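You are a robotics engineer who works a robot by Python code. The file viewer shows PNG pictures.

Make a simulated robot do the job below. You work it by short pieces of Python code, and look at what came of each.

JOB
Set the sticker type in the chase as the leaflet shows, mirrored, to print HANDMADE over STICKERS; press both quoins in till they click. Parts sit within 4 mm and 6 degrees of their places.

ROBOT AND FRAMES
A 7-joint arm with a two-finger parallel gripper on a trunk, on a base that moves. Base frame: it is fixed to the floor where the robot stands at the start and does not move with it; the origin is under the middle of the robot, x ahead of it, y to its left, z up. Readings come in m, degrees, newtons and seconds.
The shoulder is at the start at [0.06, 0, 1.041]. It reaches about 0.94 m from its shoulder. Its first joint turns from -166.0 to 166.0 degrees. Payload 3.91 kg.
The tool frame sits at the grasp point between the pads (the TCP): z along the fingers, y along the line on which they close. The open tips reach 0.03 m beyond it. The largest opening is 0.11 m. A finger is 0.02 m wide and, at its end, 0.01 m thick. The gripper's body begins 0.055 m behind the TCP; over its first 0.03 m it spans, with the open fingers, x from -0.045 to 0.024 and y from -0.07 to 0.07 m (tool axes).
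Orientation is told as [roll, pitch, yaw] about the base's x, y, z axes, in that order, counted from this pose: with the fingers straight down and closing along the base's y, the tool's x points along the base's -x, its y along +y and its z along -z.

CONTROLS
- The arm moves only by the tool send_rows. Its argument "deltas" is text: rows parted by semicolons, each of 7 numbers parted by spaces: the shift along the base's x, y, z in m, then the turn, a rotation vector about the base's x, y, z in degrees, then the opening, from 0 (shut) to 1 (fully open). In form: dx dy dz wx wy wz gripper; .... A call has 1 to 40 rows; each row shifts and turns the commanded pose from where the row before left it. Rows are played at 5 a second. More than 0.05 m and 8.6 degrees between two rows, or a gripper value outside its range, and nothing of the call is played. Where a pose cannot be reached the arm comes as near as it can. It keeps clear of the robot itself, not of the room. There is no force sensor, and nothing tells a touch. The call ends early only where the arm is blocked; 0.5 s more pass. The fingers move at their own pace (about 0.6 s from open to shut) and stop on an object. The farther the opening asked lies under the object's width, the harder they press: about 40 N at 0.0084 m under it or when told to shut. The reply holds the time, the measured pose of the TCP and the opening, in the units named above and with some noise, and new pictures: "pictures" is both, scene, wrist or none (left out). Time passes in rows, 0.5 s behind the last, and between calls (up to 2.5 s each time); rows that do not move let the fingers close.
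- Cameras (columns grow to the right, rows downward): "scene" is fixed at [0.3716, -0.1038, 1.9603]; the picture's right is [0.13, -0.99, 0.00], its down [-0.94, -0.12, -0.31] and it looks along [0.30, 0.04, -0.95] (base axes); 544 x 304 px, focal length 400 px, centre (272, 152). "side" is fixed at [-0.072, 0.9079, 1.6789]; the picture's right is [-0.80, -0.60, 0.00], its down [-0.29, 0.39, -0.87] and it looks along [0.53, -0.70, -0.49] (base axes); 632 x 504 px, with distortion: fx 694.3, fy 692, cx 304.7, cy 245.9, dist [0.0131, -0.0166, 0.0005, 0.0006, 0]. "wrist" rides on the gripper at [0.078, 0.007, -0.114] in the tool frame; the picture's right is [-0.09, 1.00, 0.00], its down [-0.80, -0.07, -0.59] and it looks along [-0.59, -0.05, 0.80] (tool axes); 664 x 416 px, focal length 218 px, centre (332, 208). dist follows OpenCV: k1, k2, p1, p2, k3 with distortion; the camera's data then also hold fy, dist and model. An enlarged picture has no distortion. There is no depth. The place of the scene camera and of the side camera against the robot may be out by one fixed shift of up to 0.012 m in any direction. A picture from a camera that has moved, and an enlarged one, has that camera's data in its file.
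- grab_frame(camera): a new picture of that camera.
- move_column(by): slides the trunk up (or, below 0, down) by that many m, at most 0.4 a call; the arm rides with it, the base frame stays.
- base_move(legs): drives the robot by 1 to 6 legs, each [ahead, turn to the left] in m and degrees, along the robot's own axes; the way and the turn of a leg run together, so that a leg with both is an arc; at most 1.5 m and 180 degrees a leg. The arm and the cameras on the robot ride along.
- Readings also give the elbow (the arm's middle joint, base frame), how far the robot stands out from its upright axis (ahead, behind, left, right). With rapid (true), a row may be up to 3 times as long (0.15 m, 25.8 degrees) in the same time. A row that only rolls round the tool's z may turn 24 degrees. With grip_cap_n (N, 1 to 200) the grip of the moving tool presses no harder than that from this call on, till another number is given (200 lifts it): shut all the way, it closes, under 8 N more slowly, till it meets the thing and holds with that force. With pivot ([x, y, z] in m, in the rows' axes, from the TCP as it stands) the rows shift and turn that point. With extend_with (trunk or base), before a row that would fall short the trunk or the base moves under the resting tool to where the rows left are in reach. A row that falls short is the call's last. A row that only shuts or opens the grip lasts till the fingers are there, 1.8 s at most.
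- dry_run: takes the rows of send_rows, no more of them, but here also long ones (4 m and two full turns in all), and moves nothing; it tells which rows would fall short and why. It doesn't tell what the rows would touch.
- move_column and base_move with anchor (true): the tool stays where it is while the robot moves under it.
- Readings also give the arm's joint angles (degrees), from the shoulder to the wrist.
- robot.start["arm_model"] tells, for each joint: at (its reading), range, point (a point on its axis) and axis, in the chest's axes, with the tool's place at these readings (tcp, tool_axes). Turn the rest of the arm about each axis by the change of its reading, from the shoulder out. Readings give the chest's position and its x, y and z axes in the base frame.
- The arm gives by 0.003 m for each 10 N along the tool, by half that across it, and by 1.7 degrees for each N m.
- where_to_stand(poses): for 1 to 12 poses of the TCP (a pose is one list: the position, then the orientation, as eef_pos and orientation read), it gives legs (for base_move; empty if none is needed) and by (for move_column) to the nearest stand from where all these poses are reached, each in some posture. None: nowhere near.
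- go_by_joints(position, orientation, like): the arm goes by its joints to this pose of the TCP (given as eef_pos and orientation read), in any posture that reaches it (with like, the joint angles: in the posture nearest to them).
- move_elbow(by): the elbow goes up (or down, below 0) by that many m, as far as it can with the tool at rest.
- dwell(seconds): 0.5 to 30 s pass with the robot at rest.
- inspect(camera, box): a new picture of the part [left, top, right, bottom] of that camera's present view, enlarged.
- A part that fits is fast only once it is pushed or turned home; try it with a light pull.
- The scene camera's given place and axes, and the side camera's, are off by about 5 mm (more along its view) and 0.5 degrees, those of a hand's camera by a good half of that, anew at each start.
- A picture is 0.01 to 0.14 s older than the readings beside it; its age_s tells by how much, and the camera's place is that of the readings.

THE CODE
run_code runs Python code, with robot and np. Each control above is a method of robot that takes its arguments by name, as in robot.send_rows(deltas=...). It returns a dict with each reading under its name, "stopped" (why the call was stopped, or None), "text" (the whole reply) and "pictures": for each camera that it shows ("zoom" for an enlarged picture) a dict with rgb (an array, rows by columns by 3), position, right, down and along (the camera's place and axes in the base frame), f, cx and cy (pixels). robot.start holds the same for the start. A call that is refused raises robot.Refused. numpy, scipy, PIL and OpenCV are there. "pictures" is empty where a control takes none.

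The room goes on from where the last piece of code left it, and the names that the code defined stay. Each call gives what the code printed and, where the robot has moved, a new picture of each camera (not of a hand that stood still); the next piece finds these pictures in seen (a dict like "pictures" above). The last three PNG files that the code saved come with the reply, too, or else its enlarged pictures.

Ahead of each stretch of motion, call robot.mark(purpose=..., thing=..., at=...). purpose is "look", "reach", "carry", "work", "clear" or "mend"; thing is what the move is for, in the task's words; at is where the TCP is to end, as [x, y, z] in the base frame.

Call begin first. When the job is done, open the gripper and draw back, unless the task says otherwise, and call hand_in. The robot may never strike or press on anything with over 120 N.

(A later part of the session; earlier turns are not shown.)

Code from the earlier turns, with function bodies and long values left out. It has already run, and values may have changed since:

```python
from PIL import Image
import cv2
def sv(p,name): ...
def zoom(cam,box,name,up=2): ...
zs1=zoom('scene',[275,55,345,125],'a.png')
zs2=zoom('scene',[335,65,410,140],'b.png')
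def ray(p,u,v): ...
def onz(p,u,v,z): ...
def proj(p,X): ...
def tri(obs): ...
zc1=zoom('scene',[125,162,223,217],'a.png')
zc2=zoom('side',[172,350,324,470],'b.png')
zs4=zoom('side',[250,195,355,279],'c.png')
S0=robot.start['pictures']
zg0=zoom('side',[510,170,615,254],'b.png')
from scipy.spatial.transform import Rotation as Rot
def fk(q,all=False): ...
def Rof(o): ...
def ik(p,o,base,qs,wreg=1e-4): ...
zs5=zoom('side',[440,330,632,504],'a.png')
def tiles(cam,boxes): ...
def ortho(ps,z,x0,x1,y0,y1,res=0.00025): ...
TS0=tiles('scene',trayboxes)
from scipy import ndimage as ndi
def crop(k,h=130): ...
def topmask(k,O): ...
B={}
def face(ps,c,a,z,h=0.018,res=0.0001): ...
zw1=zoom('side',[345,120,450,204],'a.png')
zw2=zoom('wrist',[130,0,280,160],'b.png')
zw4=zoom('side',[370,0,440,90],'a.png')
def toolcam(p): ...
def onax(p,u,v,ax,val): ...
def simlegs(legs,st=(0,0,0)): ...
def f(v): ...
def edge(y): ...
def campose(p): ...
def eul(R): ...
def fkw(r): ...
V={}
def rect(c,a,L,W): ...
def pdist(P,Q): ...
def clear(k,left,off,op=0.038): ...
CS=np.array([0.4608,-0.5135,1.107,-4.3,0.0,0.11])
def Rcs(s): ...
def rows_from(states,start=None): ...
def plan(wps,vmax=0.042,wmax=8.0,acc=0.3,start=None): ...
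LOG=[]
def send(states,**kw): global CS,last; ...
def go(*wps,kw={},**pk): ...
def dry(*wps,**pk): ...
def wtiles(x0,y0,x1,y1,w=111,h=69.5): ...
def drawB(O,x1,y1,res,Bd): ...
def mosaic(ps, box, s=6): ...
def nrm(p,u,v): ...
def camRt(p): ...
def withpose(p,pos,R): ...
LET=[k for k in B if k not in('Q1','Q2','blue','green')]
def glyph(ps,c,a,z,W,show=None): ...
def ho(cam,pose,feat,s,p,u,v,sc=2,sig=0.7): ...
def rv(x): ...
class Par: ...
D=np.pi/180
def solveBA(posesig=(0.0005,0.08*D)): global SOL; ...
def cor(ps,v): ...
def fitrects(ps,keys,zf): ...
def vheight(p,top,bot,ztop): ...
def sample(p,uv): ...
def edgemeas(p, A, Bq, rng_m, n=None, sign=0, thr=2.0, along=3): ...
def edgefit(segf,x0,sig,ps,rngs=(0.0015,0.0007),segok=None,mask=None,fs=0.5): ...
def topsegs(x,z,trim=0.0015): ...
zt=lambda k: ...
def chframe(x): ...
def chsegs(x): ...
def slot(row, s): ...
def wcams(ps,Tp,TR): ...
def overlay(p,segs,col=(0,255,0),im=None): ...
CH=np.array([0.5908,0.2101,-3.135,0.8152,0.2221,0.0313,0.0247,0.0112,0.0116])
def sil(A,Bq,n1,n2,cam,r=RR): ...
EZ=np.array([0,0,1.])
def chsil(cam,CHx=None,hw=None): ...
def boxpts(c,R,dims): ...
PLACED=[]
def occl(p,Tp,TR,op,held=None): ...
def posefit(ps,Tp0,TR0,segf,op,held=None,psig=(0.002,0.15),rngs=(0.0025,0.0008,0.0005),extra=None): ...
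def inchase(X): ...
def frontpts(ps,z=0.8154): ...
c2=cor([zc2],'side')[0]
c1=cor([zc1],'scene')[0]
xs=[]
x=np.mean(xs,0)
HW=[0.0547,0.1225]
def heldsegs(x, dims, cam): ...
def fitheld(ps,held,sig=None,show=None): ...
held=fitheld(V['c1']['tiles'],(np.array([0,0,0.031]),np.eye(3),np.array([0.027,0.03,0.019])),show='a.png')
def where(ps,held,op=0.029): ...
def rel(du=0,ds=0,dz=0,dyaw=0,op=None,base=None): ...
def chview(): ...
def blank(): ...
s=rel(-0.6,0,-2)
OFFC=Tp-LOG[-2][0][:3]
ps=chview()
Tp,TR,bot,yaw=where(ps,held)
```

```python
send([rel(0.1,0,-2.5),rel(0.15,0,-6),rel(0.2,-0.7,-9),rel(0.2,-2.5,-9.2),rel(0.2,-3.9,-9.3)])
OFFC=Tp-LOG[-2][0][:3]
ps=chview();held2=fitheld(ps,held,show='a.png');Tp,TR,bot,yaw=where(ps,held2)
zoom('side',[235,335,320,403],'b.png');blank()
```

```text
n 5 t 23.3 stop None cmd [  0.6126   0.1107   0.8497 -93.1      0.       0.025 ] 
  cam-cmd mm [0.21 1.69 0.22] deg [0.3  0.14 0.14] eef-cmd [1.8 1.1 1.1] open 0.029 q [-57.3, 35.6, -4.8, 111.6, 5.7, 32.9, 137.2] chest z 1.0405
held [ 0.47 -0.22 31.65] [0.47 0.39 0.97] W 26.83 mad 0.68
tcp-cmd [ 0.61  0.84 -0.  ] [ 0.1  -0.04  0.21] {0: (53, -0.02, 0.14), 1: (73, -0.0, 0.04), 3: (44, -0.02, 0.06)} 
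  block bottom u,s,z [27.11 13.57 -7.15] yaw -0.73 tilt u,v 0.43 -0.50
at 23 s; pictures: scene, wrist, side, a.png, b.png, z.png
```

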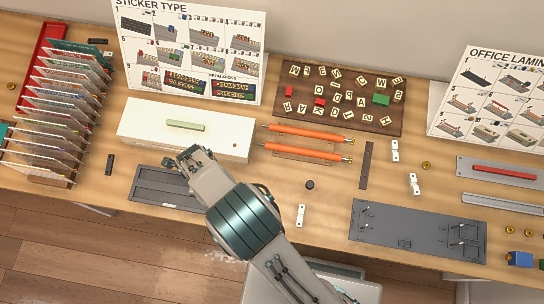

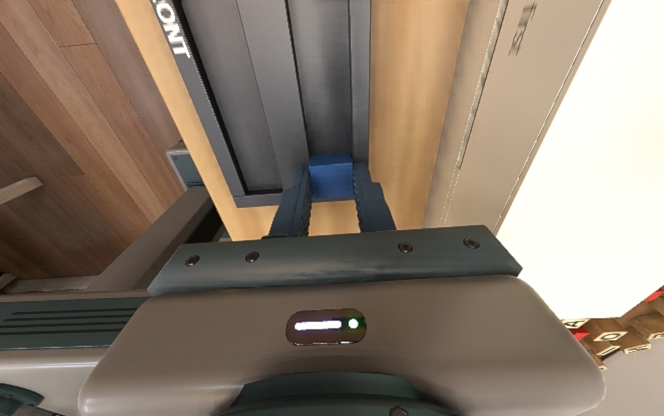

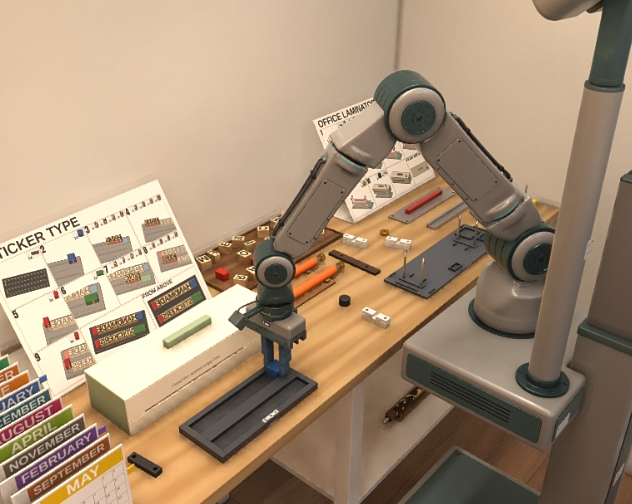

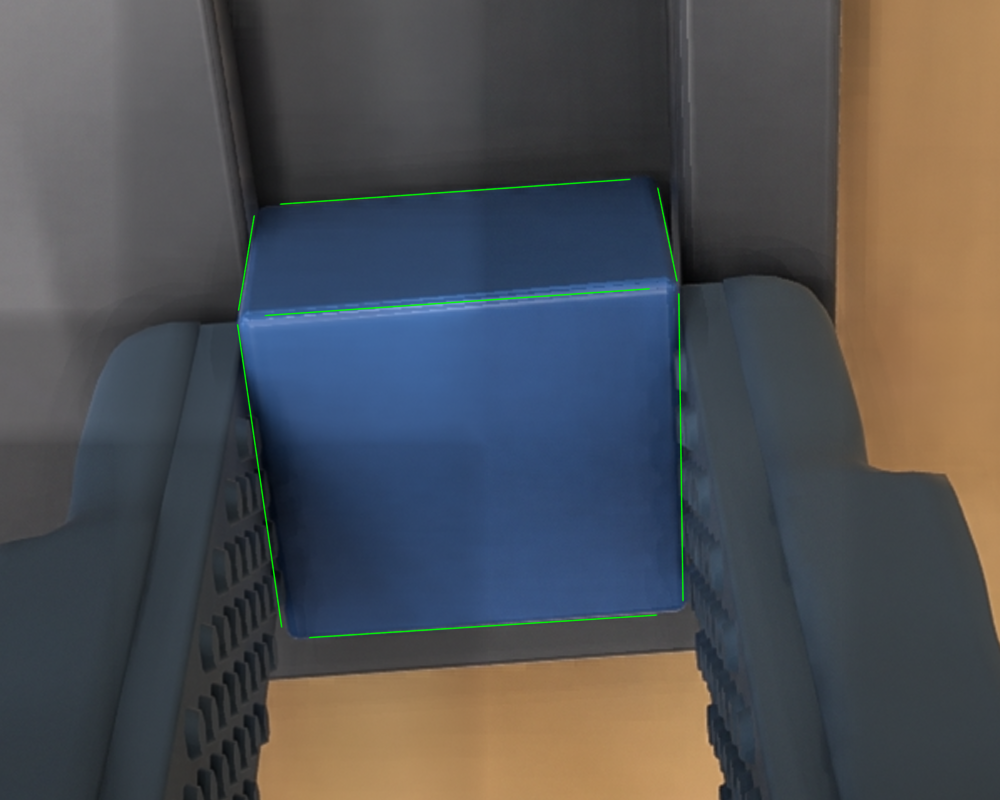

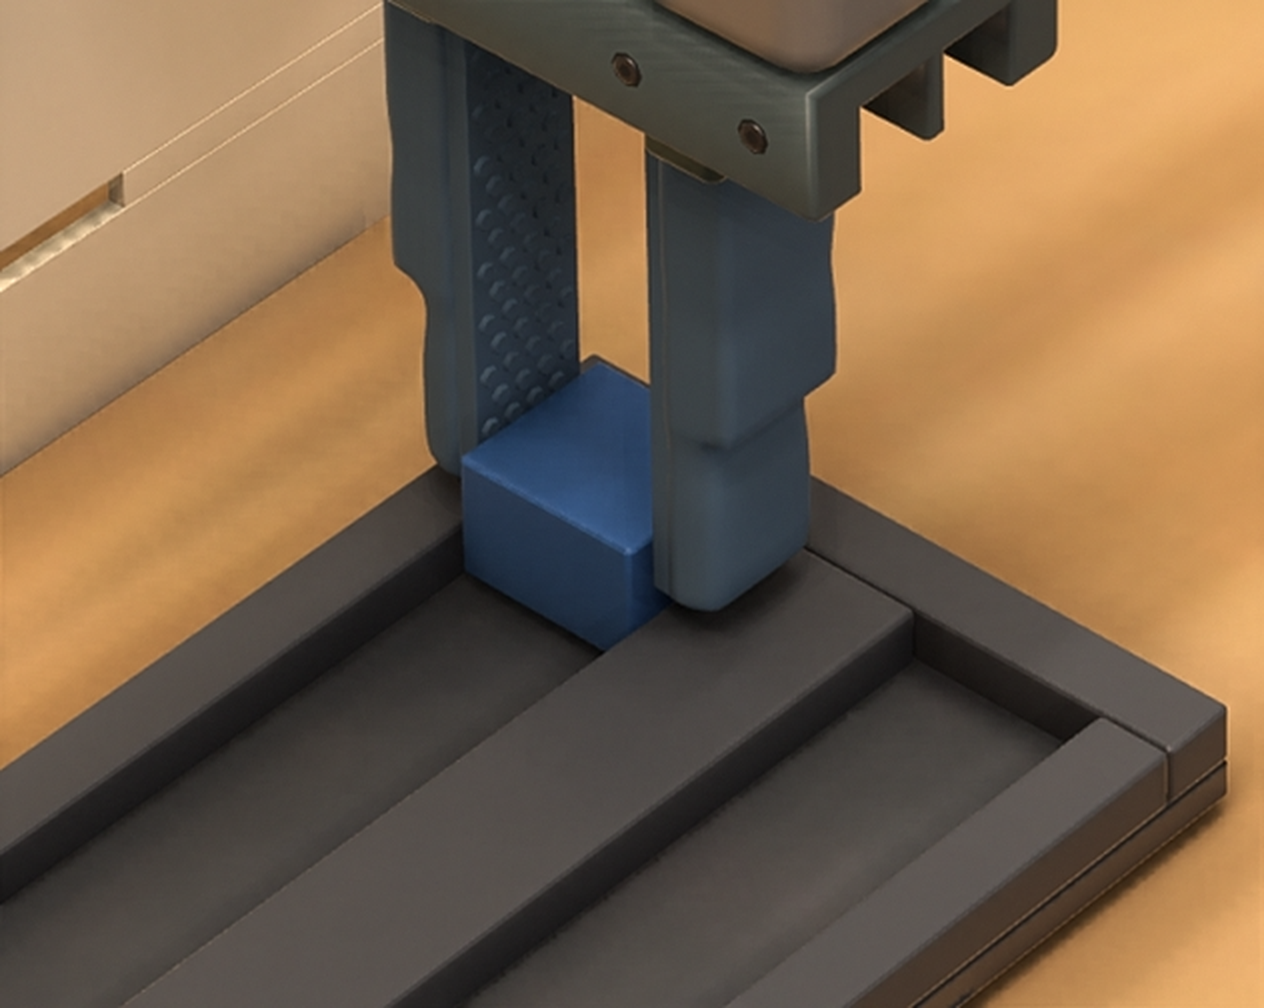

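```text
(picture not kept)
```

```python
scC=cor([S0['scene']],'scene')[0];sdC=cor([S0['side']],'side')[0]
for n,a,b in [('lam BR',(257,118),(472,568)),('lam FR',(249,155.5),(557,607)),('lam FL',(117,131),(248,800)),('lam BL',(129,96),(170,742)),('handle R',(205,125),(420,632)),('handle L',(166,124),(330,683)),('leaf top',(267,12),(314,359)),('leaf2 top',(467.5,45),(626,240)),('leaf2 bot',(427,135),(709,444))]:
    X,e=tri([(scC,*a),(sdC,b[0]/2,b[1]/2)]);print(n,X,round(e[0],4))
s1=cor([zs1],'scene')[0];s2=cor([zs2],'scene')[0];s4=cor([zs4],'side')[0];w1c=cor([zw1],'side')[0];g0=cor([zg0],'side')[0];s5=cor([zs5],'side')[0];w4=cor([zw4],'side')[0]
zT=0.801
print('back edge scene',[onz(s1,u/2,v/2,zT) for u,v in [(330,5),(700,62),(1080,118)]],[onz(s2,u/2,v/2,zT) for u,v in [(1000,106)]])
print('back edge side',[onz(s4,u/2,v/2,zT) for u,v in [(480,172),(790,12)]])
print('right edge',[onz(w1c,u/2,v/2,zT) for u,v in [(1068,622),(1264,680)]],[onz(g0,u/2,v/2,zT) for u,v in [(0,287),(475,428)]])
print('skirt floor',[onz(s5,u/2,v/2,0) for u,v in [(298,378),(515,487),(605,530)]],'top',[onz(s5,u/2,v/2,0.1) for u,v in [(550,345),(690,410)]])
w2=withpose(zw2,*SOL['C']['s0']);print('skirt w',[onz(w2,u/2,v/2,0) for u,v in [(443,0),(730,812)]],[onz(w2,u/2,v/2,0.1) for u,v in [(342,0),(635,730)]])
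for u_,v_ in [(582,0),(518,960)]:
    o_,d=ray(w4,u_/2,v_/2);print([o_+d*(y-o_[1])/d[1] for y in (-0.98,-1.0,-1.02)])
# stems of the FRONT lettering as extra edges
Tc,Rc,_,_=posefit(V['c1']['tiles'],V['c1']['cs'][:3]+[0.0007,-0.0012,-0.002],Rcs(V['c1']['cs']),chsil,0.029,held)
o,u,v=chframe(CH);im=face(wcams(V['c1']['tiles'],Tc,Rc),(o-u*0.049)[:2],CH[2],CH[3]+0.0002,0.025,0.0001)
Image.fromarray(im[170:330]).resize((1000,320)).save('a.png')
for r0,r1 in ((255,280),(225,240)):
    pr=im[r0:r1,:,2].mean(0);g=np.gradient(pr);ga=abs(g);print([(round(111+25-i*0.1,1),int(g[i])) for i in range(1,499) if ga[i]>20 and ga[i]>=ga[i-1] and ga[i]>ga[i+1]])
```

```text
lam BR [ 0.8161 -0.0017  0.8775] 0.0011
lam FR [0.6975 0.0033 0.8792] 0.0017
lam FL [0.721  0.3866 0.879 ] 0.0031
lam BL [0.8338 0.3791 0.8797] 0.0018
handle R [0.7638 0.1366 0.8952] 0.0043
handle L [0.7584 0.2495 0.8993] 0.0032
leaf top [ 1.0405 -0.0037  1.062 ] 0.0002
leaf2 top [ 1.0028 -0.5217  1.0663] 0.0006
leaf2 bot [ 0.8542 -0.5158  0.8072] 0.0001
back edge scene [array([ 1.0765, -0.0565,  0.801 ]), array([ 1.07  , -0.1966,  0.801 ]), array([ 1.0645, -0.3388,  0.801 ])] [array([ 1.0534, -0.5219,  0.801 ])]
back edge side [array([ 1.0522, -0.4803,  0.801 ]), array([ 1.0474, -0.5977,  0.801 ])]
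right edge [array([ 0.8567, -0.9747,  0.801 ]), array([ 0.797 , -0.9712,  0.801 ])] [array([ 0.5967, -0.9607,  0.801 ]), array([ 0.4732, -0.9532,  0.801 ])]
skirt floor [array([ 0.6339, -0.9591, -0.    ]), array([ 0.4882, -0.9491,  0.    ]), array([ 0.4313, -0.9469,  0.    ])] top [array([ 0.4874, -0.9635,  0.1   ]), array([ 0.401, -0.959,  0.1  ])]
skirt w [array([-0.0595, -0.9176,  0.    ]), array([ 0.6111, -0.9587,  0.    ])] [array([-0.0478, -0.935 ,  0.1   ]), array([ 0.4823, -0.9605,  0.1   ])]
[array([ 1.022 , -0.98  ,  1.3101]), array([ 1.0336, -1.    ,  1.3063]), array([ 1.0451, -1.02  ,  1.3025])]
[array([ 1.0231, -0.98  ,  1.0509]), array([ 1.0346, -1.    ,  1.0444]), array([ 1.0462, -1.02  ,  1.0378])]
[(120.0, 48), (106.1, 34), (104.7, -36), (99.7, -31), (96.6, 49), (94.8, -38)]
[(119.7, 42), (117.5, 24), (117.3, 22), (115.8, -25), (115.6, -28), (114.6, 24), (112.8, -21), (109.1, 22), (107.4, -27), (106.1, 34), (101.2, 46), (99.7, -31), (96.6, 49), (94.8, -37)]
at 23 s; pictures: a.png
```

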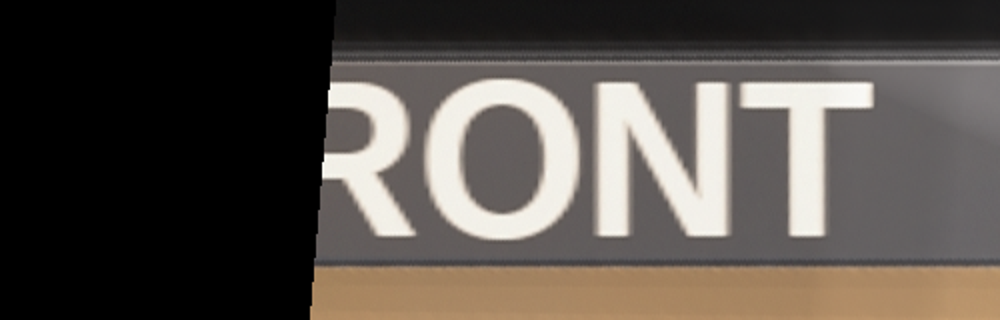

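```python
def gridbox(c,d,n=(3,5,3)):
    g=np.stack(np.meshgrid(*[np.linspace(-.5,.5,k) for k in n],indexing='ij'),-1).reshape(-1,3);return np.array(c)+g*np.array(d)
def handpts(op,held=None):
    P=[gridbox((0,s*(op/2+0.005),0.015),(0.02,0.01,0.03),(3,2,4)) for s in(1,-1)]+[gridbox((0,s*(op/2+0.008),-0.0275),(0.022,0.016,0.055),(2,2,3)) for s in(1,-1)]
    P+=[gridbox((0,0,-0.078),(0.047,0.109,0.046),(3,7,3)),gridbox((-0.034,0,-0.087),(0.022,0.05,0.04)),gridbox((0.087,0.007,-0.126),(0.04,0.026,0.04))]
    a=np.linspace(0,2*np.pi,16,endpoint=False)
    for z,r_ in((-0.105,0.034),(-0.125,0.038),(-0.15,0.046),(-0.18,0.05),(-0.205,0.055),(-0.235,0.045)):P.append(np.c_[r_*np.cos(a),r_*np.sin(a),np.full(16,z)])
    if held is not None:P.append(boxpts(*held))
    return np.vstack(P)
Rz=lambda a:Rot.from_euler('z',a,degrees=True).as_matrix()
def boxd(X,c,R,d):
    q=abs((X-c)@R)-np.array(d)/2;return np.linalg.norm(np.maximum(q,0),axis=1)+np.minimum(q.max(1),0)
def leafd(X,ye,sgn,xb):
    L=(X-[xb,ye,0.80])@Rz(-3.12);n=np.array([-0.262,0,0.152]);n/=np.linalg.norm(n)
    return np.maximum(np.maximum(L@n,-sgn*L[:,1]),L[:,2]-0.266)
TRAY=set(B)-{'blue'}
def hgt(k): return 0.023 if k in LET else 0.019
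def envd(X,skip=()):
    d={'wall':(1.078+0.0545*(X[:,1]+0.0565)-X[:,0])*0.9985,'lam':boxd(X,(0.767,0.192,0.84),Rz(-3.1),(0.122,0.39,0.08)),'handle':boxd(X,(0.765,0.192,0.885),Rz(-3.1),(0.025,0.125,0.026)),
       'leaf':leafd(X,0.003,1,0.888),'leaf2':leafd(X,-0.513,-1,0.85),'rollers':boxd(X,(0.765,-0.16,0.82),Rz(-3.1),(0.11,0.31,0.04)),'chase':boxd(X,(CH[0],CH[1],0.808),Rz(CH[2]),(0.11,0.245,0.0154))}
    for k in TRAY:
        if k not in skip:d[k]=boxd(X,np.r_[B[k]['c'],zt(k)-hgt(k)/2],Rz(B[k]['a']),(0.03,B[k]['W'],hgt(k)))
    return {k:float(x.min()) for k,x in d.items()}
def check(states,held=None,skip=(),thr=0.015):
    best={};prev=CS
    for s in states:
        for f_ in (0.25,0.5,0.75,1):
            x=prev+(s-prev)*f_
            for k,d in envd(x[:3]+handpts(x[5],held)@Rcs(x).T,skip).items():best[k]=min(best.get(k,9),d)
        prev=s
    print('clear mm',{k:round(d*1e3,1) for k,d in best.items() if d<thr});return best
def graspstate(k,side,lean=0,a=None,margin=0.0022,depth=None,op=0.038):
    b=B[k];a=b['a'] if a is None else a;psi=(a+(-90 if side=='L' else 90)+180)%360-180
    depth=depth or (0.0105 if k in LET else 0.008)
    s=np.array([0,0,0,psi,lean,op]);R=Rcs(s);left=np.array([-np.sin(np.radians(a)),np.cos(np.radians(a)),0])
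    # pad outline points; lowest corner 'depth' under the top, right edge 'margin' inside the block's right face up to the top
    cor_=np.array([R@[x,0,0.03] for x in(0.01,-0.01)]);z=zt(k)-depth-cor_[:,2].min()
    cr=cor_[np.argmin(cor_@left)];up=-R[:,2];t=max(0,(zt(k)-z-cr[2])/up[2]);smin=min(cr@left,(cr+up*t)@left)
    off=max(-b['W']/2+margin-smin,-(cor_.mean(0)@left))
    s[:3]=np.r_[b['c'],z]+left*off
    c=np.r_[b['c'],zt(k)-hgt(k)/2];Rb=Rcs(np.array([0,0,0,psi,0,0]))
    return s,(R.T@(c-s[:3]),R.T@Rb,np.array([b['W'],0.03,hgt(k)]))
def lerp(a,b,f_): return a+(b-a)*f_
def up(s,dz,op=None):
    s=s.copy();s[2]+=dz
    if op is not None:s[5]=op
    return s
def transit(a,b,za=0.03,zb=0.03,zt_=0.94):
    # a, b: states low over chase / tray; returns waypoints after a
    A=up(a,za);Bb=up(b,zb);W=[A]
    for f_,fy in((0.2,0.15),(0.5,0.5),(0.8,0.87)):
        m=lerp(a,b,fy);m[:2]=lerp(a[:2],b[:2],f_);m[2]=zt_ if f_==0.5 else zt_-0.008;m[5]=b[5];W.append(m)
    return W+[Bb,b]
def traysegs(keys,cam): 
    S=[]
    for k in keys: S+=topsegs([*B[k]['c'],B[k]['a'],0.0296,B[k]['W']-0.0005],zt(k))
    return S
def locate_tray(k,n=4):
    Tp0,TR0=CS[:3]+OFFT,Rcs(CS);ps=wtiles(222,40,442,235)
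    c=wcams([last['wrist']],Tp0,TR0)[0]
    keys=[j for j in TRAY if (lambda uv:225<uv[0]<440 and 40<uv[1]<225)(proj(c,np.r_[B[j]['c'],zt(j)]))]
    Tp,TR,x,info=posefit(ps,Tp0,TR0,lambda cam:traysegs(keys,cam),CS[5],None,psig=(0.0015,0.12),rngs=(0.002,0.001,0.0006))
    m=wcams([mosaic(ps,[222,70,442,235],4)],Tp,TR)[0];Image.fromarray(overlay(m,traysegs(keys,None))).save('a.png')
    print('tray',keys,'tcp-cmd',((Tp-CS[:3])*1e3).round(2),Rot.from_matrix(TR@Rcs(CS).T).as_rotvec(degrees=True).round(2),'n',sum(i[0] for i in info.values()))
    return Tp,TR,ps
OFFT=np.array([-0.0003,0.0008,0.0])
PLACED.append((np.r_[slot(1,0.0135)[:2],0.8075+0.0095],Rz(CH[2]),np.array([0.03,0.027,0.019])))
gs,held=graspstate('H','L');hov=up(gs,0.020);print(gs,held[0])
r1=rel(0,0,-0.4,op=0.036)
st=[r1,r1]+plan(transit(r1,hov,zt_=0.93),start=r1);check(st);print(len(st))
```

```text
[ 0.8744 -0.3852  0.8479 32.8133  0.      0.038 ] [-0.0013  0.      0.031 ]
clear mm {'lam': 11.5, 'chase': 3.6, 'H': 10.3, 'S2': 14.9}
24
at 23 s; pictures: none, as the robot has not moved
```

```python
def release_and_go(k,hov,dz=-0.4,zt_=0.94,wps=None):
    r1=rel(0,0,dz,op=0.036);r2=up(r1,0.022)
    W=wps or transit(r1,hov,zt_=zt_)
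    st=plan(W,start=r1);b=check([r1]+st)
    assert min(v for n,v in b.items() if n!='chase')>0.003,b
    robot.mark(purpose='clear',thing=CUR,at=list(map(float,r1[:3])));send([r1])
    robot.mark(purpose='reach',thing=NAME(k),at=list(map(float,hov[:3]-[0,0,0.02])))
    while st: send(st[:40]);st=st[40:]
def NAME(k): return {'blue':'blue spacer','green':'green spacer','Q1':'quoin','Q2':'quoin'}.get(k,'type '+k[0])
CUR='blue spacer'
release_and_go('H',hov,zt_=0.936)
Tp,TR,ps=locate_tray('H')
im=face(wcams(ps,Tp,TR),B['H']['c'],B['H']['a'],0.829,0.018,0.00005);Image.fromarray(im).save('b.png')
g=im[...,1].astype(float);col=g[:,345:375].mean(1);st_=g[:,215:245].mean(1)
dk=np.nonzero(col[100:620]<130)[0]+100;dk2=np.nonzero(st_[100:620]<130)[0]+100;print(dk.min(),dk.max(),dk2.min(),dk2.max())
zoom('side',[225,335,330,419],'c.png');
```

```text
clear mm {'chase': 3.6, 'H': 10.3, 'S2': 14.9}
n 1 t 23.9 stop None cmd [  0.6126   0.1107   0.8493 -93.1      0.       0.036 ] 
  cam-cmd mm [-1.05  2.93 -0.81] deg [-0.27  0.11  0.19] eef-cmd [-0.8  1.1  0.3] open 0.0362 q [-57.9, 35.8, -5.2, 111.5, 5.3, 33.1, 137.7] chest z 1.0405
n 22 t 28.7 stop None cmd [ 0.8744 -0.3852  0.8679 32.8133  0.      0.038 ] 
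  cam-cmd mm [ 0.32 -0.32 -0.1 ] deg [ 0.11 -0.11  0.04] eef-cmd [ 0.3 -0.3 -0.1] open 0.0371 q [19.1, 47.2, 15.3, 85.3, -14.7, 49.6, -36.2] chest z 1.0399
tray ['H', 'S2'] tcp-cmd [-4.25 -1.85  3.29] [ 2.3  -3.78  0.02] n 86
303 382 100 577
at 29 s; pictures: scene, wrist, side, a.png, b.png, c.png
```

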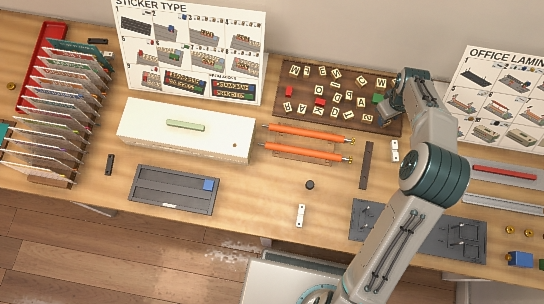

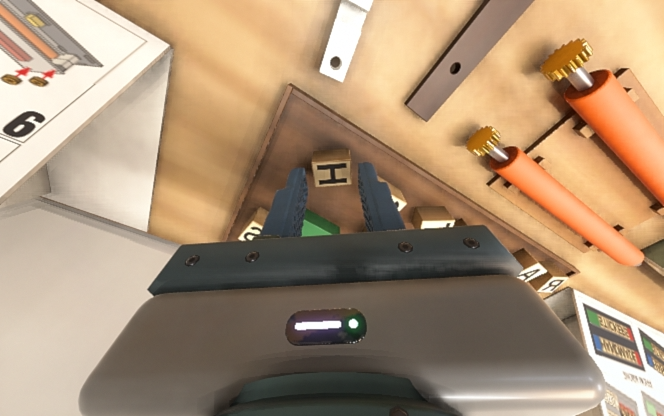

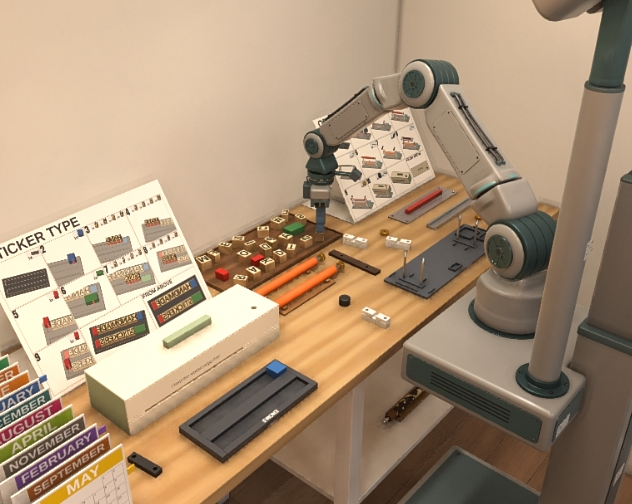

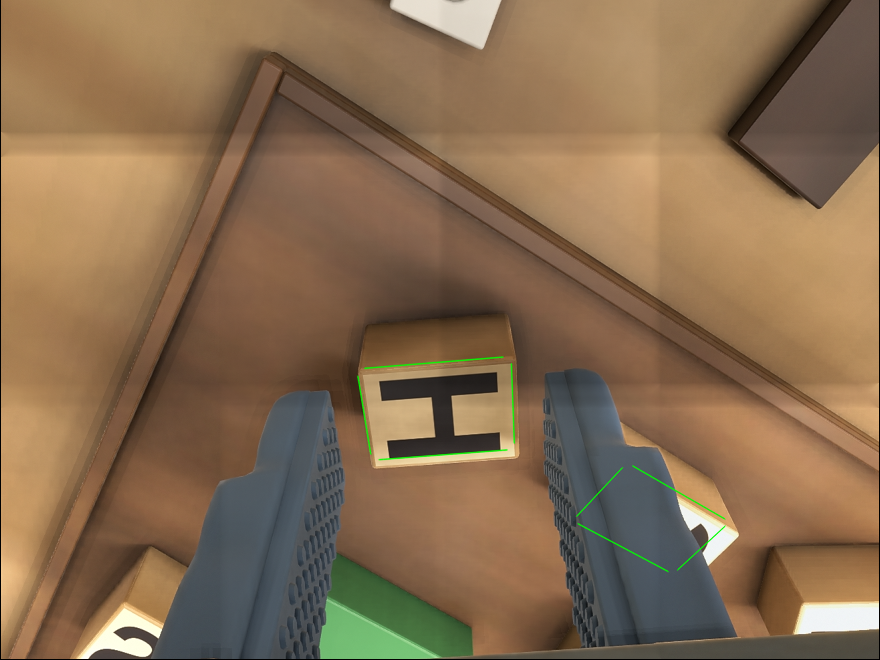

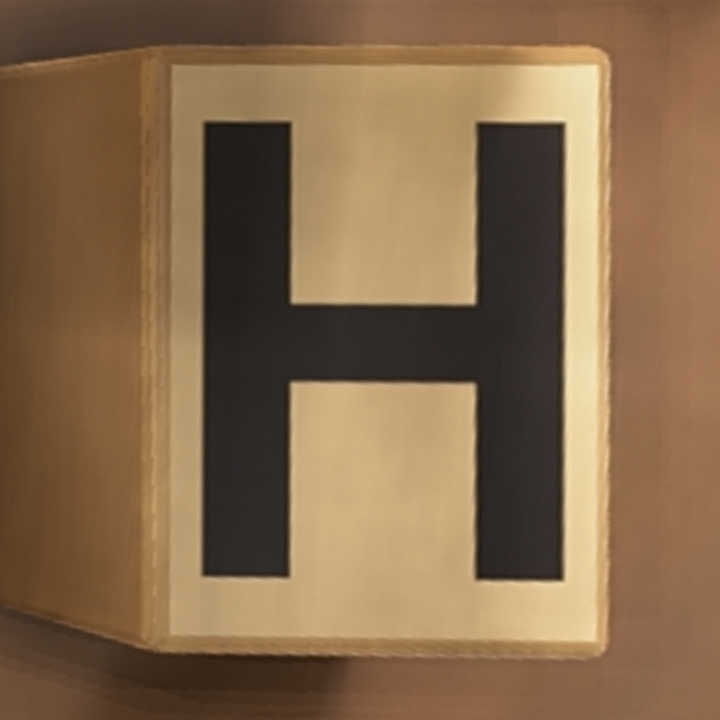

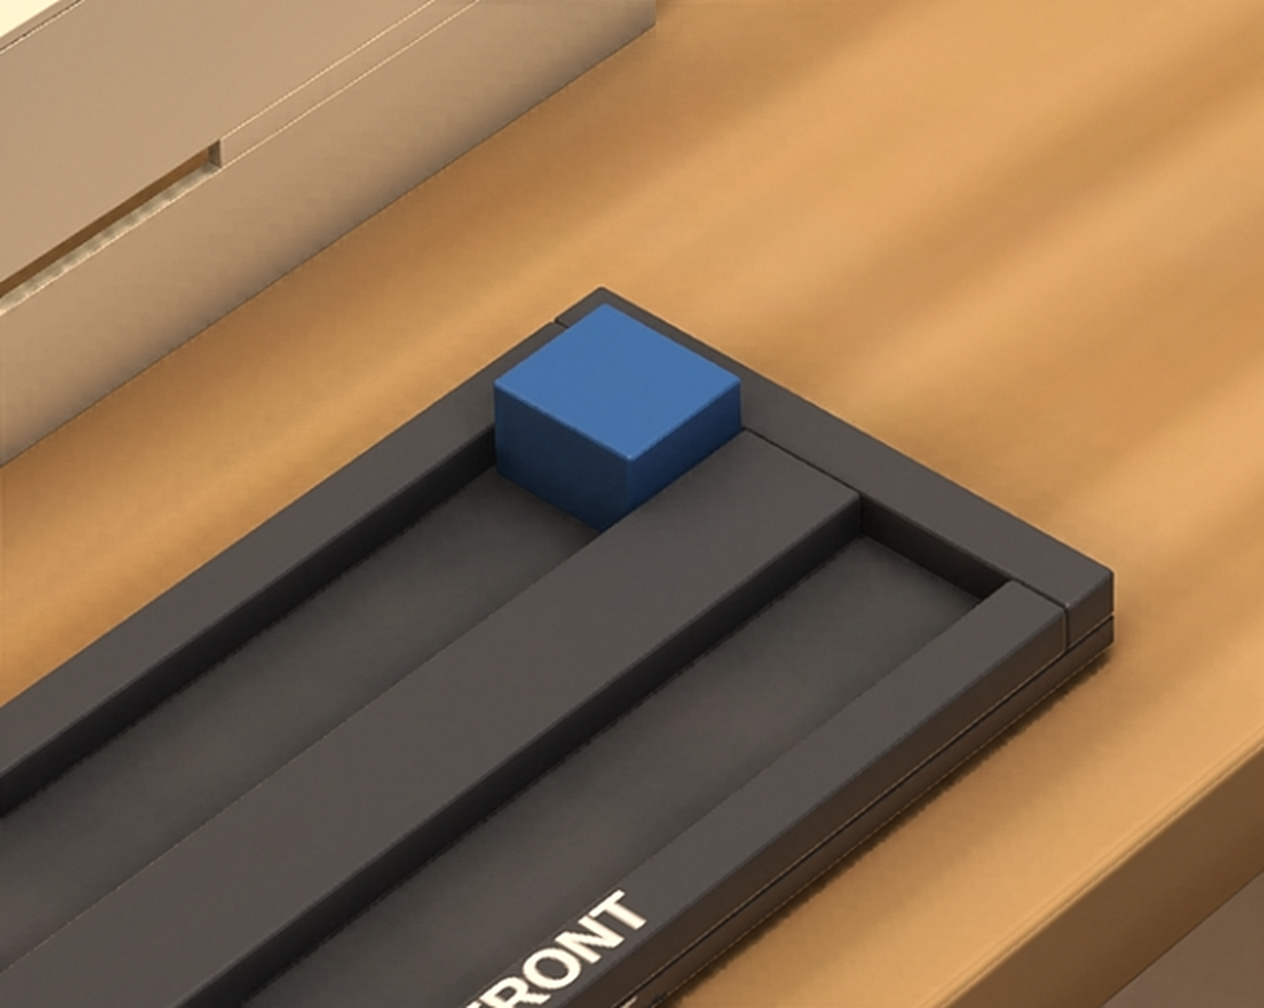

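```python
from scipy.optimize import least_squares as _ls
def robust_ls(f,y0,npri,c=1.5):
    def g(y):
        r=f(y);e=r[npri:];return np.r_[r[:npri],np.sign(e)*c*np.sqrt(np.log1p((e/c)**2))]
    r=_ls(g,y0);r.fun=f(r.x);return r
def least_squares(f,y0,loss=None,f_scale=1,**kw):
    if loss=='cauchy': return robust_ls(f,y0,len(y0),f_scale)
    return _ls(f,y0,loss=loss or 'linear',f_scale=f_scale,**kw)
SCT=cor(TS0,'scene')
Bn=fitrects(SCT,[],zt)
ZG=SOL['zg']
def zt(k): return ZG-0.0004 if k in LET else ZG-0.0045
for k,b in B.items():
    x,i=edgefit(lambda x:topsegs(x,zt(k)),[*b['c'],b['a'],0.0295,b['W']-0.0005],[.002,.002,3,.001,.001],SCT,rngs=(0.0009,0.0006));b['c']=x[:2].copy()
def gmask(ps,k):
    im=face(ps,B[k]['c'],B[k]['a'],ZG,0.02,0.0001).astype(np.float32);g=im[...,1]
    box=np.zeros(g.shape,bool);w_=int(B[k]['W']/2/1e-4)+15;box[200-140:200+140,200-w_:200+w_]=True
    lo,hi=np.percentile(g[box],[8,85]);dk=(g<(lo+hi)/2-0.1*(hi-lo))&(im[...,0]-im[...,2]<22)&(im[...,2]-im[...,0]<14)&box
    dk=ndi.binary_opening(dk,iterations=2);lab,n=ndi.label(dk);dk=lab==np.argmax(np.bincount(lab.ravel())[1:])+1
    near=ndi.binary_dilation(dk,iterations=4);ring=ndi.binary_dilation(dk,iterations=7)&~near
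    lo=np.median(g[dk]);hl=ndi.gaussian_filter(g*ring,12)/np.maximum(ndi.gaussian_filter(ring.astype(np.float32),12),1e-3)
    return (near&(g<(lo+hl)/2)).astype(np.float32)
GM={k:gmask(SCT,k) for k in LET}
def locate_tray(k,ps=None):
    Tp0,TR0=CS[:3]+OFFT,Rcs(CS)
    if ps is None:
        uv=proj(wcams([last['wrist']],Tp0,TR0)[0],np.r_[B[k]['c'],zt(k)]);ps=wtiles(uv[0]-55,uv[1]-45,uv[0]+55,uv[1]+45)
    cs=wcams(ps,Tp0,TR0);b=B[k];a=np.radians(b['a']);uu=np.array([np.cos(a),np.sin(a),0]);vv=np.array([-uu[1],uu[0],0])
    if k in LET:
        m=gmask(cs,k);t=GM[k];c0=np.array(ndi.center_of_mass(t));c1_=np.array(ndi.center_of_mass(m))
        Wm=np.array([[1,0,c1_[1]-c0[1]],[0,1,c1_[0]-c0[0]]],np.float32)
        cc,Wm=cv2.findTransformECC(cv2.GaussianBlur(t,(0,0),3),cv2.GaussianBlur(m,(0,0),3),Wm,cv2.MOTION_AFFINE,(3,100,1e-6),None,1)
        q=Wm@[200,200,1];d=(200-q[1])*1e-4*uu+(200-q[0])*1e-4*vv;da=np.degrees(Wm[0,1]-Wm[1,0])/2;sc_=Wm[1,1];qual=cc
    else:
        x,i=edgefit(lambda x:topsegs(x,zt(k)),[*b['c'],b['a'],0.0297,b['W']-0.0003],[.002,.002,2,.0003,.0003],cs,rngs=(0.002,0.001,0.0006),fs=1)
        d=np.r_[x[:2]-b['c'],0];da=x[2]-b['a'];sc_=x[3]/0.0297;qual=i['mad']
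    m=wcams([mosaic(ps,[270,95,395,225],5)],Tp0-d,TR0)[0];Image.fromarray(overlay(m,traysegs([k],None))).save('a.png')
    print(k,'seen off by',(d*1e3).round(2),'da %.2f scale %.3f q %.3f'%(da,sc_,qual))
    return d,da
d,da=locate_tray('H')
```

```text
H seen off by [0.19 0.61 0.  ] da -0.12 scale 1.058 q 0.980
at 29 s; pictures: a.png
```

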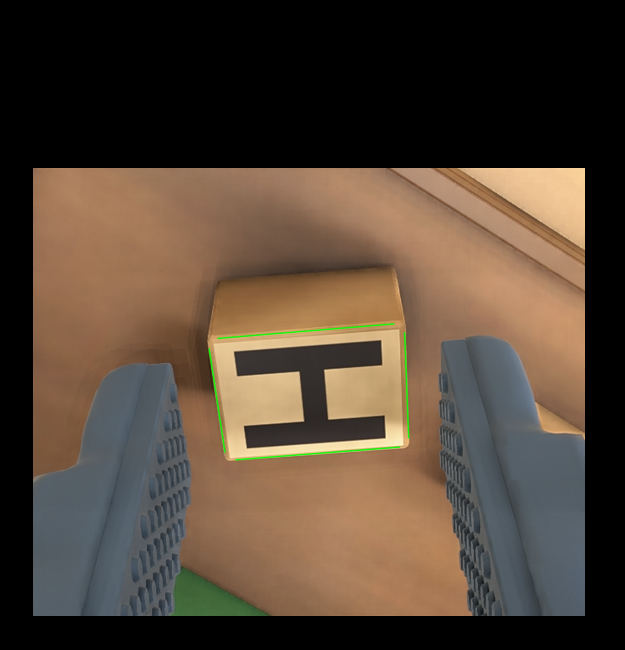

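```python
def gmask(ps,k):
    im=face(ps,B[k]['c'],B[k]['a'],ZG,0.02,0.0001).astype(np.float32);g=im[...,1]
    box=np.zeros(g.shape,bool);w_=int(B[k]['W']/2/1e-4)-10;box[200-135:200+135,200-w_:200+w_]=True
    lo,hi=np.percentile(g[box],[8,85]);dk=g<lo+0.35*(hi-lo)
    lab,n=ndi.label(ndi.binary_opening(dk,iterations=2));cnt=np.bincount(lab[box],minlength=n+1);cnt[0]=0;dk=lab==np.argmax(cnt)
    near=ndi.binary_dilation(dk,iterations=4);ring=ndi.binary_dilation(dk,iterations=7)&~near
    lo=np.median(g[dk]);hl=ndi.gaussian_filter(g*ring,12)/np.maximum(ndi.gaussian_filter(ring.astype(np.float32),12),1e-3)
    return (near&(g<(lo+hl)/2)).astype(np.float32)
GM={k:gmask(SCT,k) for k in LET}
Image.fromarray((np.vstack([np.hstack([GM[k][::3,::3] for k in LET[i:i+10]]) for i in (0,10)])*255).astype(np.uint8)).save('b.png')
d,da=locate_tray('H')
```

```text
H seen off by [0.18 0.64 0.  ] da -0.01 scale 1.004 q 0.999
at 29 s; pictures: b.png, a.png
```

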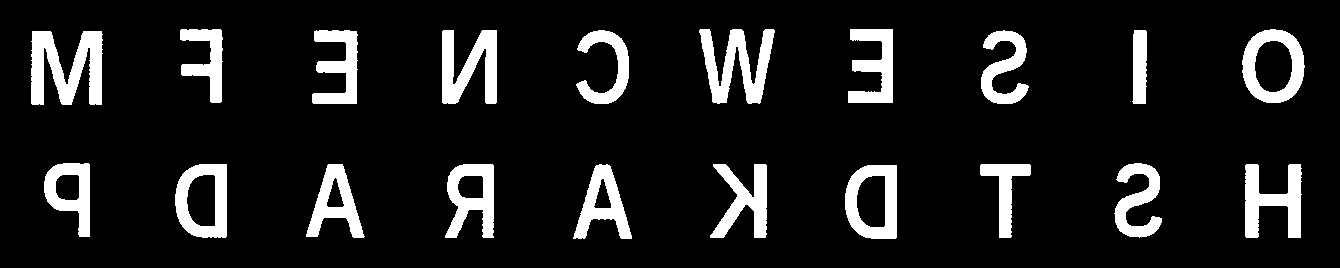

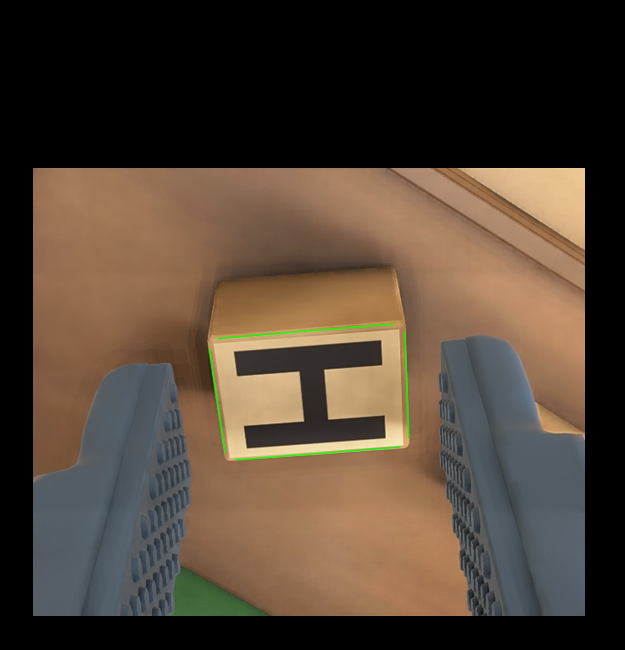

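```python
FRS=[(0.1061,-0.0515,-0.047),(0.0997,-0.0515,-0.047),(0.0966,-0.0522,-0.0475),(0.0948,-0.0522,-0.0475)]
def chfeat(cam):
    o,u,v=chframe(CH);S=chsil(cam)
    for s,u0,u1 in FRS: S.append((o+v*(s-0.111)+u*u0+EZ*0.0002,o+v*(s-0.111)+u*u1+EZ*0.0002))
    return S
def where(ps,held,op=0.029,rngs=(0.002,0.0008,0.0005)):
    Tp,TR,x,info=posefit(ps,CS[:3]+OFFC,Rcs(CS),chsil,op,held,rngs=(0.003,0.001))
    if not(2 in info or 3 in info): Tp=Tp+chframe(CH)[2]*((CS[:3]+OFFC-Tp)@chframe(CH)[2])
    Tp,TR,x,info=posefit(ps,Tp,Rcs(CS),chfeat,op,held,rngs=(0.001,0.0007,0.0005))
    bc=Tp+TR@held[0];bR=TR@held[1];ax=bR[:,2]
    bot=inchase(bc+ax*held[2][2]/2);o,u,v=chframe(CH)
    ey=bR[:,1];yaw=np.degrees(np.arctan((ey@v)/(ey@u))) if abs(ey@u)>.7 else np.degrees(np.arctan(-(ey@u)/(ey@v)))
    print('tcp-cmd',((Tp-CS[:3])*1e3).round(2),(x[3:]/D).round(2),info,'\n  block bottom u,s,z',(bot*1e3).round(2),'yaw %.2f'%yaw,'tilt u,v %.2f %.2f'%(np.degrees(-ax@u),np.degrees(-ax@v)))
    return Tp,TR,bot,yaw
def fitheld(ps,held,show='a.png',rngs=(0.0011,0.0007,0.0005)):
    cs=wcams(ps,np.zeros(3),np.eye(3));cam=cs[0]['position']
    x0=np.r_[held[0],Rot.from_matrix(held[1]).as_rotvec(),held[2][0]]
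    x,i=edgefit(lambda x:heldsegs(x,held[2],cam),x0,[.001,.0001,.0003,.1*D,.3*D,.1*D,.0002],cs,rngs=rngs,fs=1.5)
    m=wcams([mosaic(ps,[275,125,395,215],7)],np.zeros(3),np.eye(3))[0];Image.fromarray(overlay(m,heldsegs(x,held[2],cam))).save(show)
    print('held',(x[:3]*1e3).round(2),'was',(held[0]*1e3).round(2),(x[3:6]/D).round(2),'W %.2f'%(x[6]*1e3),'mad %.2f'%i['mad'])
    return (x[:3],rv(x[3:6]),np.array([x[6],*held[2][1:]]))
ROWS={1:0.0270,-1:0.0}   # left face of the last block set, from the right end
DEPTH=0.0082
def placestate(held,row,s,z,psi,lean=0,op=0.025):
    st=np.array([0,0,0,psi,lean,op]);R=Rcs(st);bot=R@(held[0]+held[1][:,2]*held[2][2]/2)
    st[:3]=slot(row,s)+EZ*z-bot-OFFC0;return st
OFFC0=np.array([0.001,-0.0003,-0.0008])
def pick_and_carry(k,gs,held,d,da,row,side,gap=0.005,zt_=0.95,G=0.025,hz=0.005,wps=None,extra=None):
    global CUR,OFFC
    CUR=NAME(k);g=gs.copy();g[:3]+=d-OFFT;g[3]+=da
    st=plan([lerp(CS,g,0.5)*[0,0,1,0,0,0]+g*[1,1,0,1,1,1],g],acc=0.12);check(st,skip=(k,),thr=0.008)
    c=g.copy();c[5]=G
    robot.mark(purpose='reach',thing=CUR,at=list(map(float,g[:3])));send(st+[g,c,c])
    assert last['opening']>G+0.002,last['opening']
    TRAY.discard(k)
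    psi=CH[2]+(-90 if side=='L' else 90)-0.1
    t=placestate(held,row,ROWS[row]+gap+held[2][0]/2,hz,psi,gs[4],G)
    W=wps(c,t) if wps else transit(c,t,za=0.032,zb=0.028,zt_=zt_)
    st=plan(W,acc=0.2);st=st[:-1]+[lerp(st[-2],st[-1],0.8),st[-1]];b=check(st,held)
    robot.mark(purpose='carry',thing=CUR,at=list(map(float,t[:3]-[0,0,0.013])))
    assert min(v for n,v in b.items() if n!='chase')>0.0015,b
    while st: send(st[:40]);st=st[40:]
    OFFC=OFFC0.copy()
gs,held=graspstate('H','L')
pick_and_carry('H',gs,held,d,da,1,'L')
ps=chview();held=fitheld(ps,held);Tp,TR,bot,yaw=where(ps,held)
```

```text
clear mm {}
n 7 t 30.6 stop None cmd [ 0.8748 -0.385   0.8481 32.8003  0.      0.025 ] 
  cam-cmd mm [ 1.28 -0.47  0.43] deg [ 0.01 -0.02  0.04] eef-cmd [-0.1 -0.   0.8] open 0.0293 q [18.8, 48.9, 14.8, 85.4, -15.1, 47.6, -35.8] chest z 1.0398
clear mm {'chase': 5.8}
n 26 t 36.1 stop None cmd [  0.6145   0.143    0.864  -93.2255   0.       0.025 ] 
  cam-cmd mm [0.09 0.54 0.61] deg [0.03 0.26 0.3 ] eef-cmd [1.5 1.1 1.7] open 0.0293 q [-57.6, 36.4, -2.5, 106.0, 2.8, 37.7, 142.0] chest z 1.0395
held [-1.71 -0.02 32.03] was [-1.34  0.   31.  ] [ 0.   -0.51 -0.04] W 20.50 mad 0.59
tcp-cmd [ 0.05 -0.79 -0.33] [ 0.51 -0.03 -0.04] {0: (53, -0.35, 1.52), 1: (124, 0.04, 0.11), 3: (12, 1.38, 1.38), 4: (3, 0.13, 0.13), 5: (3, -0.37, 0.37), 6: (3, -0.65, 0.65), 7: (3, -0.14, 0.14)} 
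  block bottom u,s,z [27.06 42.23  4.43] yaw -0.10 tilt u,v 0.00 -0.00
at 36 s; pictures: scene, wrist, side, a.png
```

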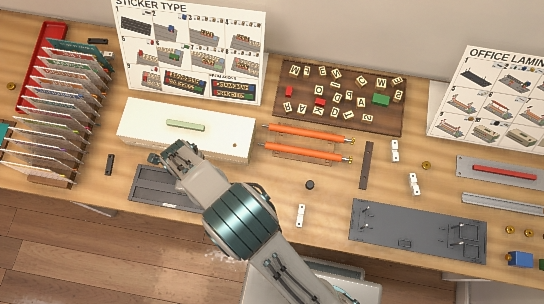

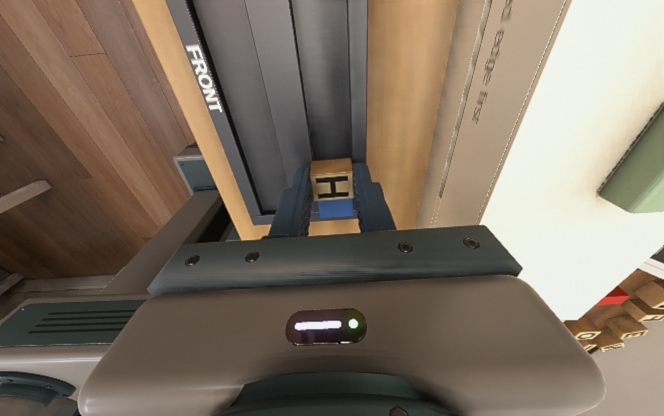

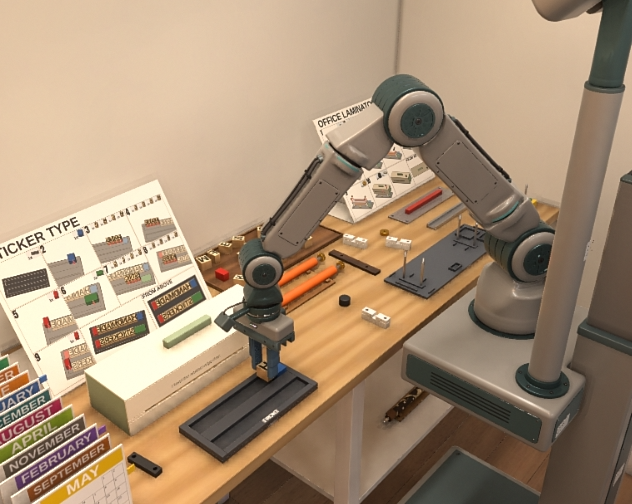

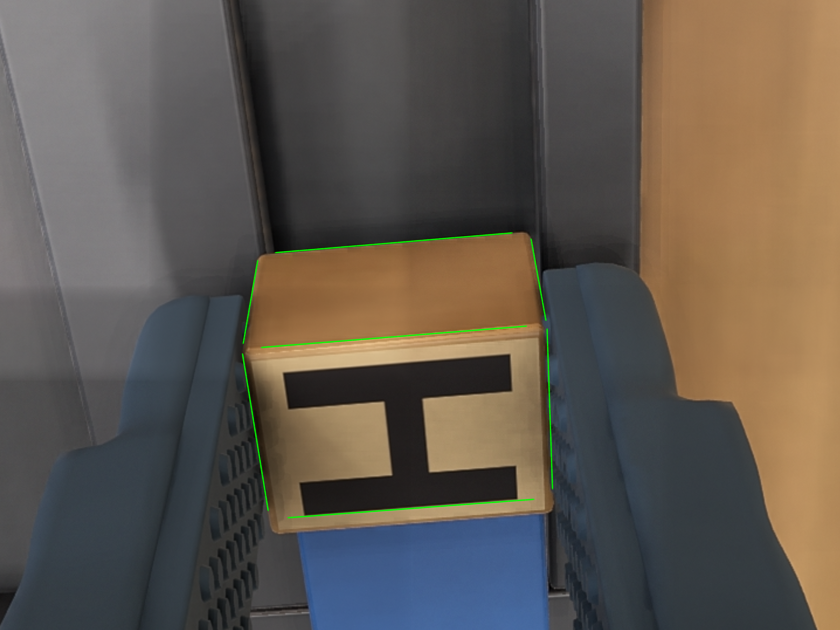

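```python
def edgemeas(p,A,Bq,rng_m,n=None,sign=0,thr=2.0,along=3,wv=None):
    A=np.array(A);Bq=np.array(Bq);Lm=np.linalg.norm(Bq-A);n=n or max(5,int(Lm/0.002))
    t=(np.arange(n)+.5)/n;X=A+t[:,None]*(Bq-A);dep=(X-p['position'])@p['along']
    uv=proj(p,X);H,W=p['rgb'].shape[:2]
    R=max(2.5,rng_m*p['f']/max(0.1,np.median(dep)))
    ok=(dep>0.02)&(uv[:,0]>R+4)&(uv[:,0]<W-R-4)&(uv[:,1]>R+4)&(uv[:,1]<H-R-4)
    if not ok.any(): return None
    Xm=X[ok][0];a,b=proj(p,Xm-1e-3*(Bq-A)/Lm),proj(p,Xm+1e-3*(Bq-A)/Lm);d=(b-a)/np.linalg.norm(b-a);nn=np.array([-d[1],d[0]])
    t,uv=t[ok],uv[ok];s=np.arange(-R-1,R+1.01,0.25);al=np.arange(-along,along+1)
    pr=sample(p,uv[:,None,None,:]+s[None,:,None,None]*nn+al[None,None,:,None]*d).mean(2)
    g=(pr[:,4:]-pr[:,:-4]);ss=s[2:-2]
    if isinstance(sign,tuple):
        wv,out=sign;sg=np.sign((proj(p,Xm+1e-3*out)-proj(p,Xm))@nn);gm=np.clip(sg*(g@wv),0,None)
    else: gm=np.linalg.norm(g,axis=2)
    i=np.argmax(gm,1);good=(gm.max(1)>thr)&(i>0)&(i<len(ss)-1)
    off=np.array([ (lambda lo,hi:(np.clip(gm[j,lo:hi]-0.6*gm[j,i[j]],0,None)@ss[lo:hi])/max(1e-9,np.clip(gm[j,lo:hi]-0.6*gm[j,i[j]],0,None).sum()))(max(0,i[j]-5),i[j]+6) for j in range(len(t))])
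    return t[good],(uv+off[:,None]*nn)[good],nn
RB=np.array([1.,0,-1])
def chsil(cam,CHx=None,hw=None):
    CHx=CH if CHx is None else CHx;hw=HW if hw is None else hw
    o,u,v=chframe(CHx);S=[];Lh=CHx[4]/2-0.002
    for s in (1,-1): S.append((*sil(o+s*u*hw[0]-v*Lh,o+s*u*hw[0]+v*Lh,s*u,EZ,cam),(RB,s*u)))
    for s in (1,-1): S.append((*sil(o+s*v*hw[1]-u*0.052,o+s*v*hw[1]+u*0.052,s*v,EZ,cam),(RB,s*v)))
    return S
def chfeat(cam):
    o,u,v=chframe(CH);S=chsil(cam)
    for (s,u0,u1),sg in zip(FRS,(-1,1,-1,1)): S.append((o+v*(s-0.111)+u*u0+EZ*0.0002,o+v*(s-0.111)+u*u1+EZ*0.0002,(np.ones(3)/2,sg*v)))
    return S
def posefit(ps,Tp0,TR0,segf,op,held=None,psig=(0.002,0.15),rngs=(0.0025,0.0008,0.0005),x0=None):
    x=np.zeros(6) if x0 is None else x0.copy();sig=np.array([psig[0]]*3+[psig[1]*D]*3)
    pose=lambda x:(Tp0+x[:3],rv(x[3:6])@TR0)
    for p in ps: sample(p,np.zeros((1,1,2)))
    for rg in rngs:
        cs=wcams(ps,*pose(x));S=segf(cs[0]['position']);M=[]
        for p in cs:
            oc=occl(p,*pose(x),op,held)
            for i,sg in enumerate(S):
                m=edgemeas(p,sg[0],sg[1],rg,thr=6,sign=sg[2] if len(sg)>2 else 0)
                if m is None or not len(m[0]): continue
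                t,uv,nn=m;kk=oc[uv[:,1].astype(int),uv[:,0].astype(int)]==0
                if kk.any(): M.append((p,i,t[kk],uv[kk],nn))
        def f(y):
            Tp,TR=pose(y*sig);cp,cR=Tp+TR@SOL['Mp'],TR@SOL['MR'];S=segf(cp);r=[y]
            for p,i,t,uv,nn in M:
                X=(S[i][0]+t[:,None]*(S[i][1]-S[i][0])-cp)@cR
                r.append(((X[:,:2]/X[:,2:]*p['f']+[p['cx'],p['cy']]-uv)@nn)/1.0)
            return np.concatenate(r)
        r=robust_ls(f,x/sig,6,max(1.5,rg*3000));x=r.x*sig
    e=r.fun[len(x):];idx=np.concatenate([[i]*len(t) for p,i,t,uv,nn in M])
    info={int(i):(int((idx==i).sum()),round(float(np.median(e[idx==i])),1),round(float(np.median(abs(e[idx==i]))),1)) for i in np.unique(idx)}
    return (*pose(x),x,info)
def where(ps,held,op=0.029,show=None):
    Tp,TR,x,info=posefit(ps,CS[:3]+OFFC,Rcs(CS),chfeat,op,held,rngs=(0.003,0.0012,0.0006))
    bc=Tp+TR@held[0];bR=TR@held[1];ax=bR[:,2]
    bot=inchase(bc+ax*held[2][2]/2);o,u,v=chframe(CH)
    ey=bR[:,1];yaw=np.degrees(np.arctan((ey@v)/(ey@u))) if abs(ey@u)>.7 else np.degrees(np.arctan(-(ey@u)/(ey@v)))
    print('tcp-cmd',((Tp-CS[:3])*1e3).round(2),(x[3:]/D).round(2),info,'\n  block bottom u,s,z',(bot*1e3).round(2),'yaw %.2f'%yaw,'tilt u,v %.2f %.2f'%(np.degrees(-ax@u),np.degrees(-ax@v)))
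    if show:
        m=wcams([mosaic(ps,[200,60,420,235],5)],Tp,TR)[0];im=overlay(m,chsegs(CH));hs=heldsegs(np.r_[held[0],Rot.from_matrix(held[1]).as_rotvec(),held[2][0]],held[2],SOL['Mp'])
        Image.fromarray(overlay(m,[(Tp+TR@a,Tp+TR@b) for a,b in hs],(0,255,255),im)).save(show)
    return Tp,TR,bot,yaw
def heldglyph(ps,k,gs,held):
    # register the glyph as though the block still lay in the tray
    b=B[k];TR0=Rcs(gs);cs=wcams(ps,gs[:3],TR0);a=np.radians(b['a']);uu=np.array([np.cos(a),np.sin(a),0]);vv=np.array([-uu[1],uu[0],0])
    if k in LET:
        m=gmask(cs,k);t=GM[k];c0=np.array(ndi.center_of_mass(t));c1_=np.array(ndi.center_of_mass(m))
        Wm=np.array([[1,0,c1_[1]-c0[1]],[0,1,c1_[0]-c0[0]]],np.float32)
        cc,Wm=cv2.findTransformECC(cv2.GaussianBlur(t,(0,0),3),cv2.GaussianBlur(m,(0,0),3),Wm,cv2.MOTION_AFFINE,(3,100,1e-6),None,1)
        q=Wm@[200,200,1];d=(200-q[1])*1e-4*uu+(200-q[0])*1e-4*vv;da=np.degrees(Wm[0,1]);txt='scale %.3f %.3f q %.3f'%(Wm[1,1],Wm[0,0],cc)
    else:
        x,i=edgefit(lambda x:topsegs(x,zt(k)),[*b['c'],b['a'],0.0297,b['W']-0.0003],[.002,.002,.3,.0003,.0003],cs,rngs=(0.0015,0.001,0.0006),fs=1)
        d=np.r_[x[:2]-b['c'],0];da=x[2]-b['a'];txt='L %.1f W %.1f mad %.2f'%(x[3]*1e3,x[4]*1e3,i['mad'])
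    dt=TR0.T@d;print('in hand shift',(dt*1e3).round(2),'da %.2f'%da,txt)
    return (held[0]+dt*[1,0,1],held[1],held[2])
gs,held=graspstate('H','L');held=heldglyph(ps,'H',gs,held)
Tp,TR,bot,yaw=where(ps,held,show='a.png')
```

```text
in hand shift [-0.67  0.11  0.  ] da 0.38 scale 1.003 1.001 q 0.999
tcp-cmd [ 0.25  0.07 -0.49] [-0.05  0.12  0.3 ] {0: (53, -0.0, 0.1), 1: (123, 0.0, 0.0), 3: (12, 0.1, 0.3), 4: (5, 0.2, 0.2), 5: (5, -0.1, 0.1), 6: (5, -0.4, 0.4), 7: (5, 0.2, 0.2)} 
  block bottom u,s,z [27.16 42.48  5.31] yaw 0.20 tilt u,v 0.11 0.06
at 36 s; pictures: a.png
```

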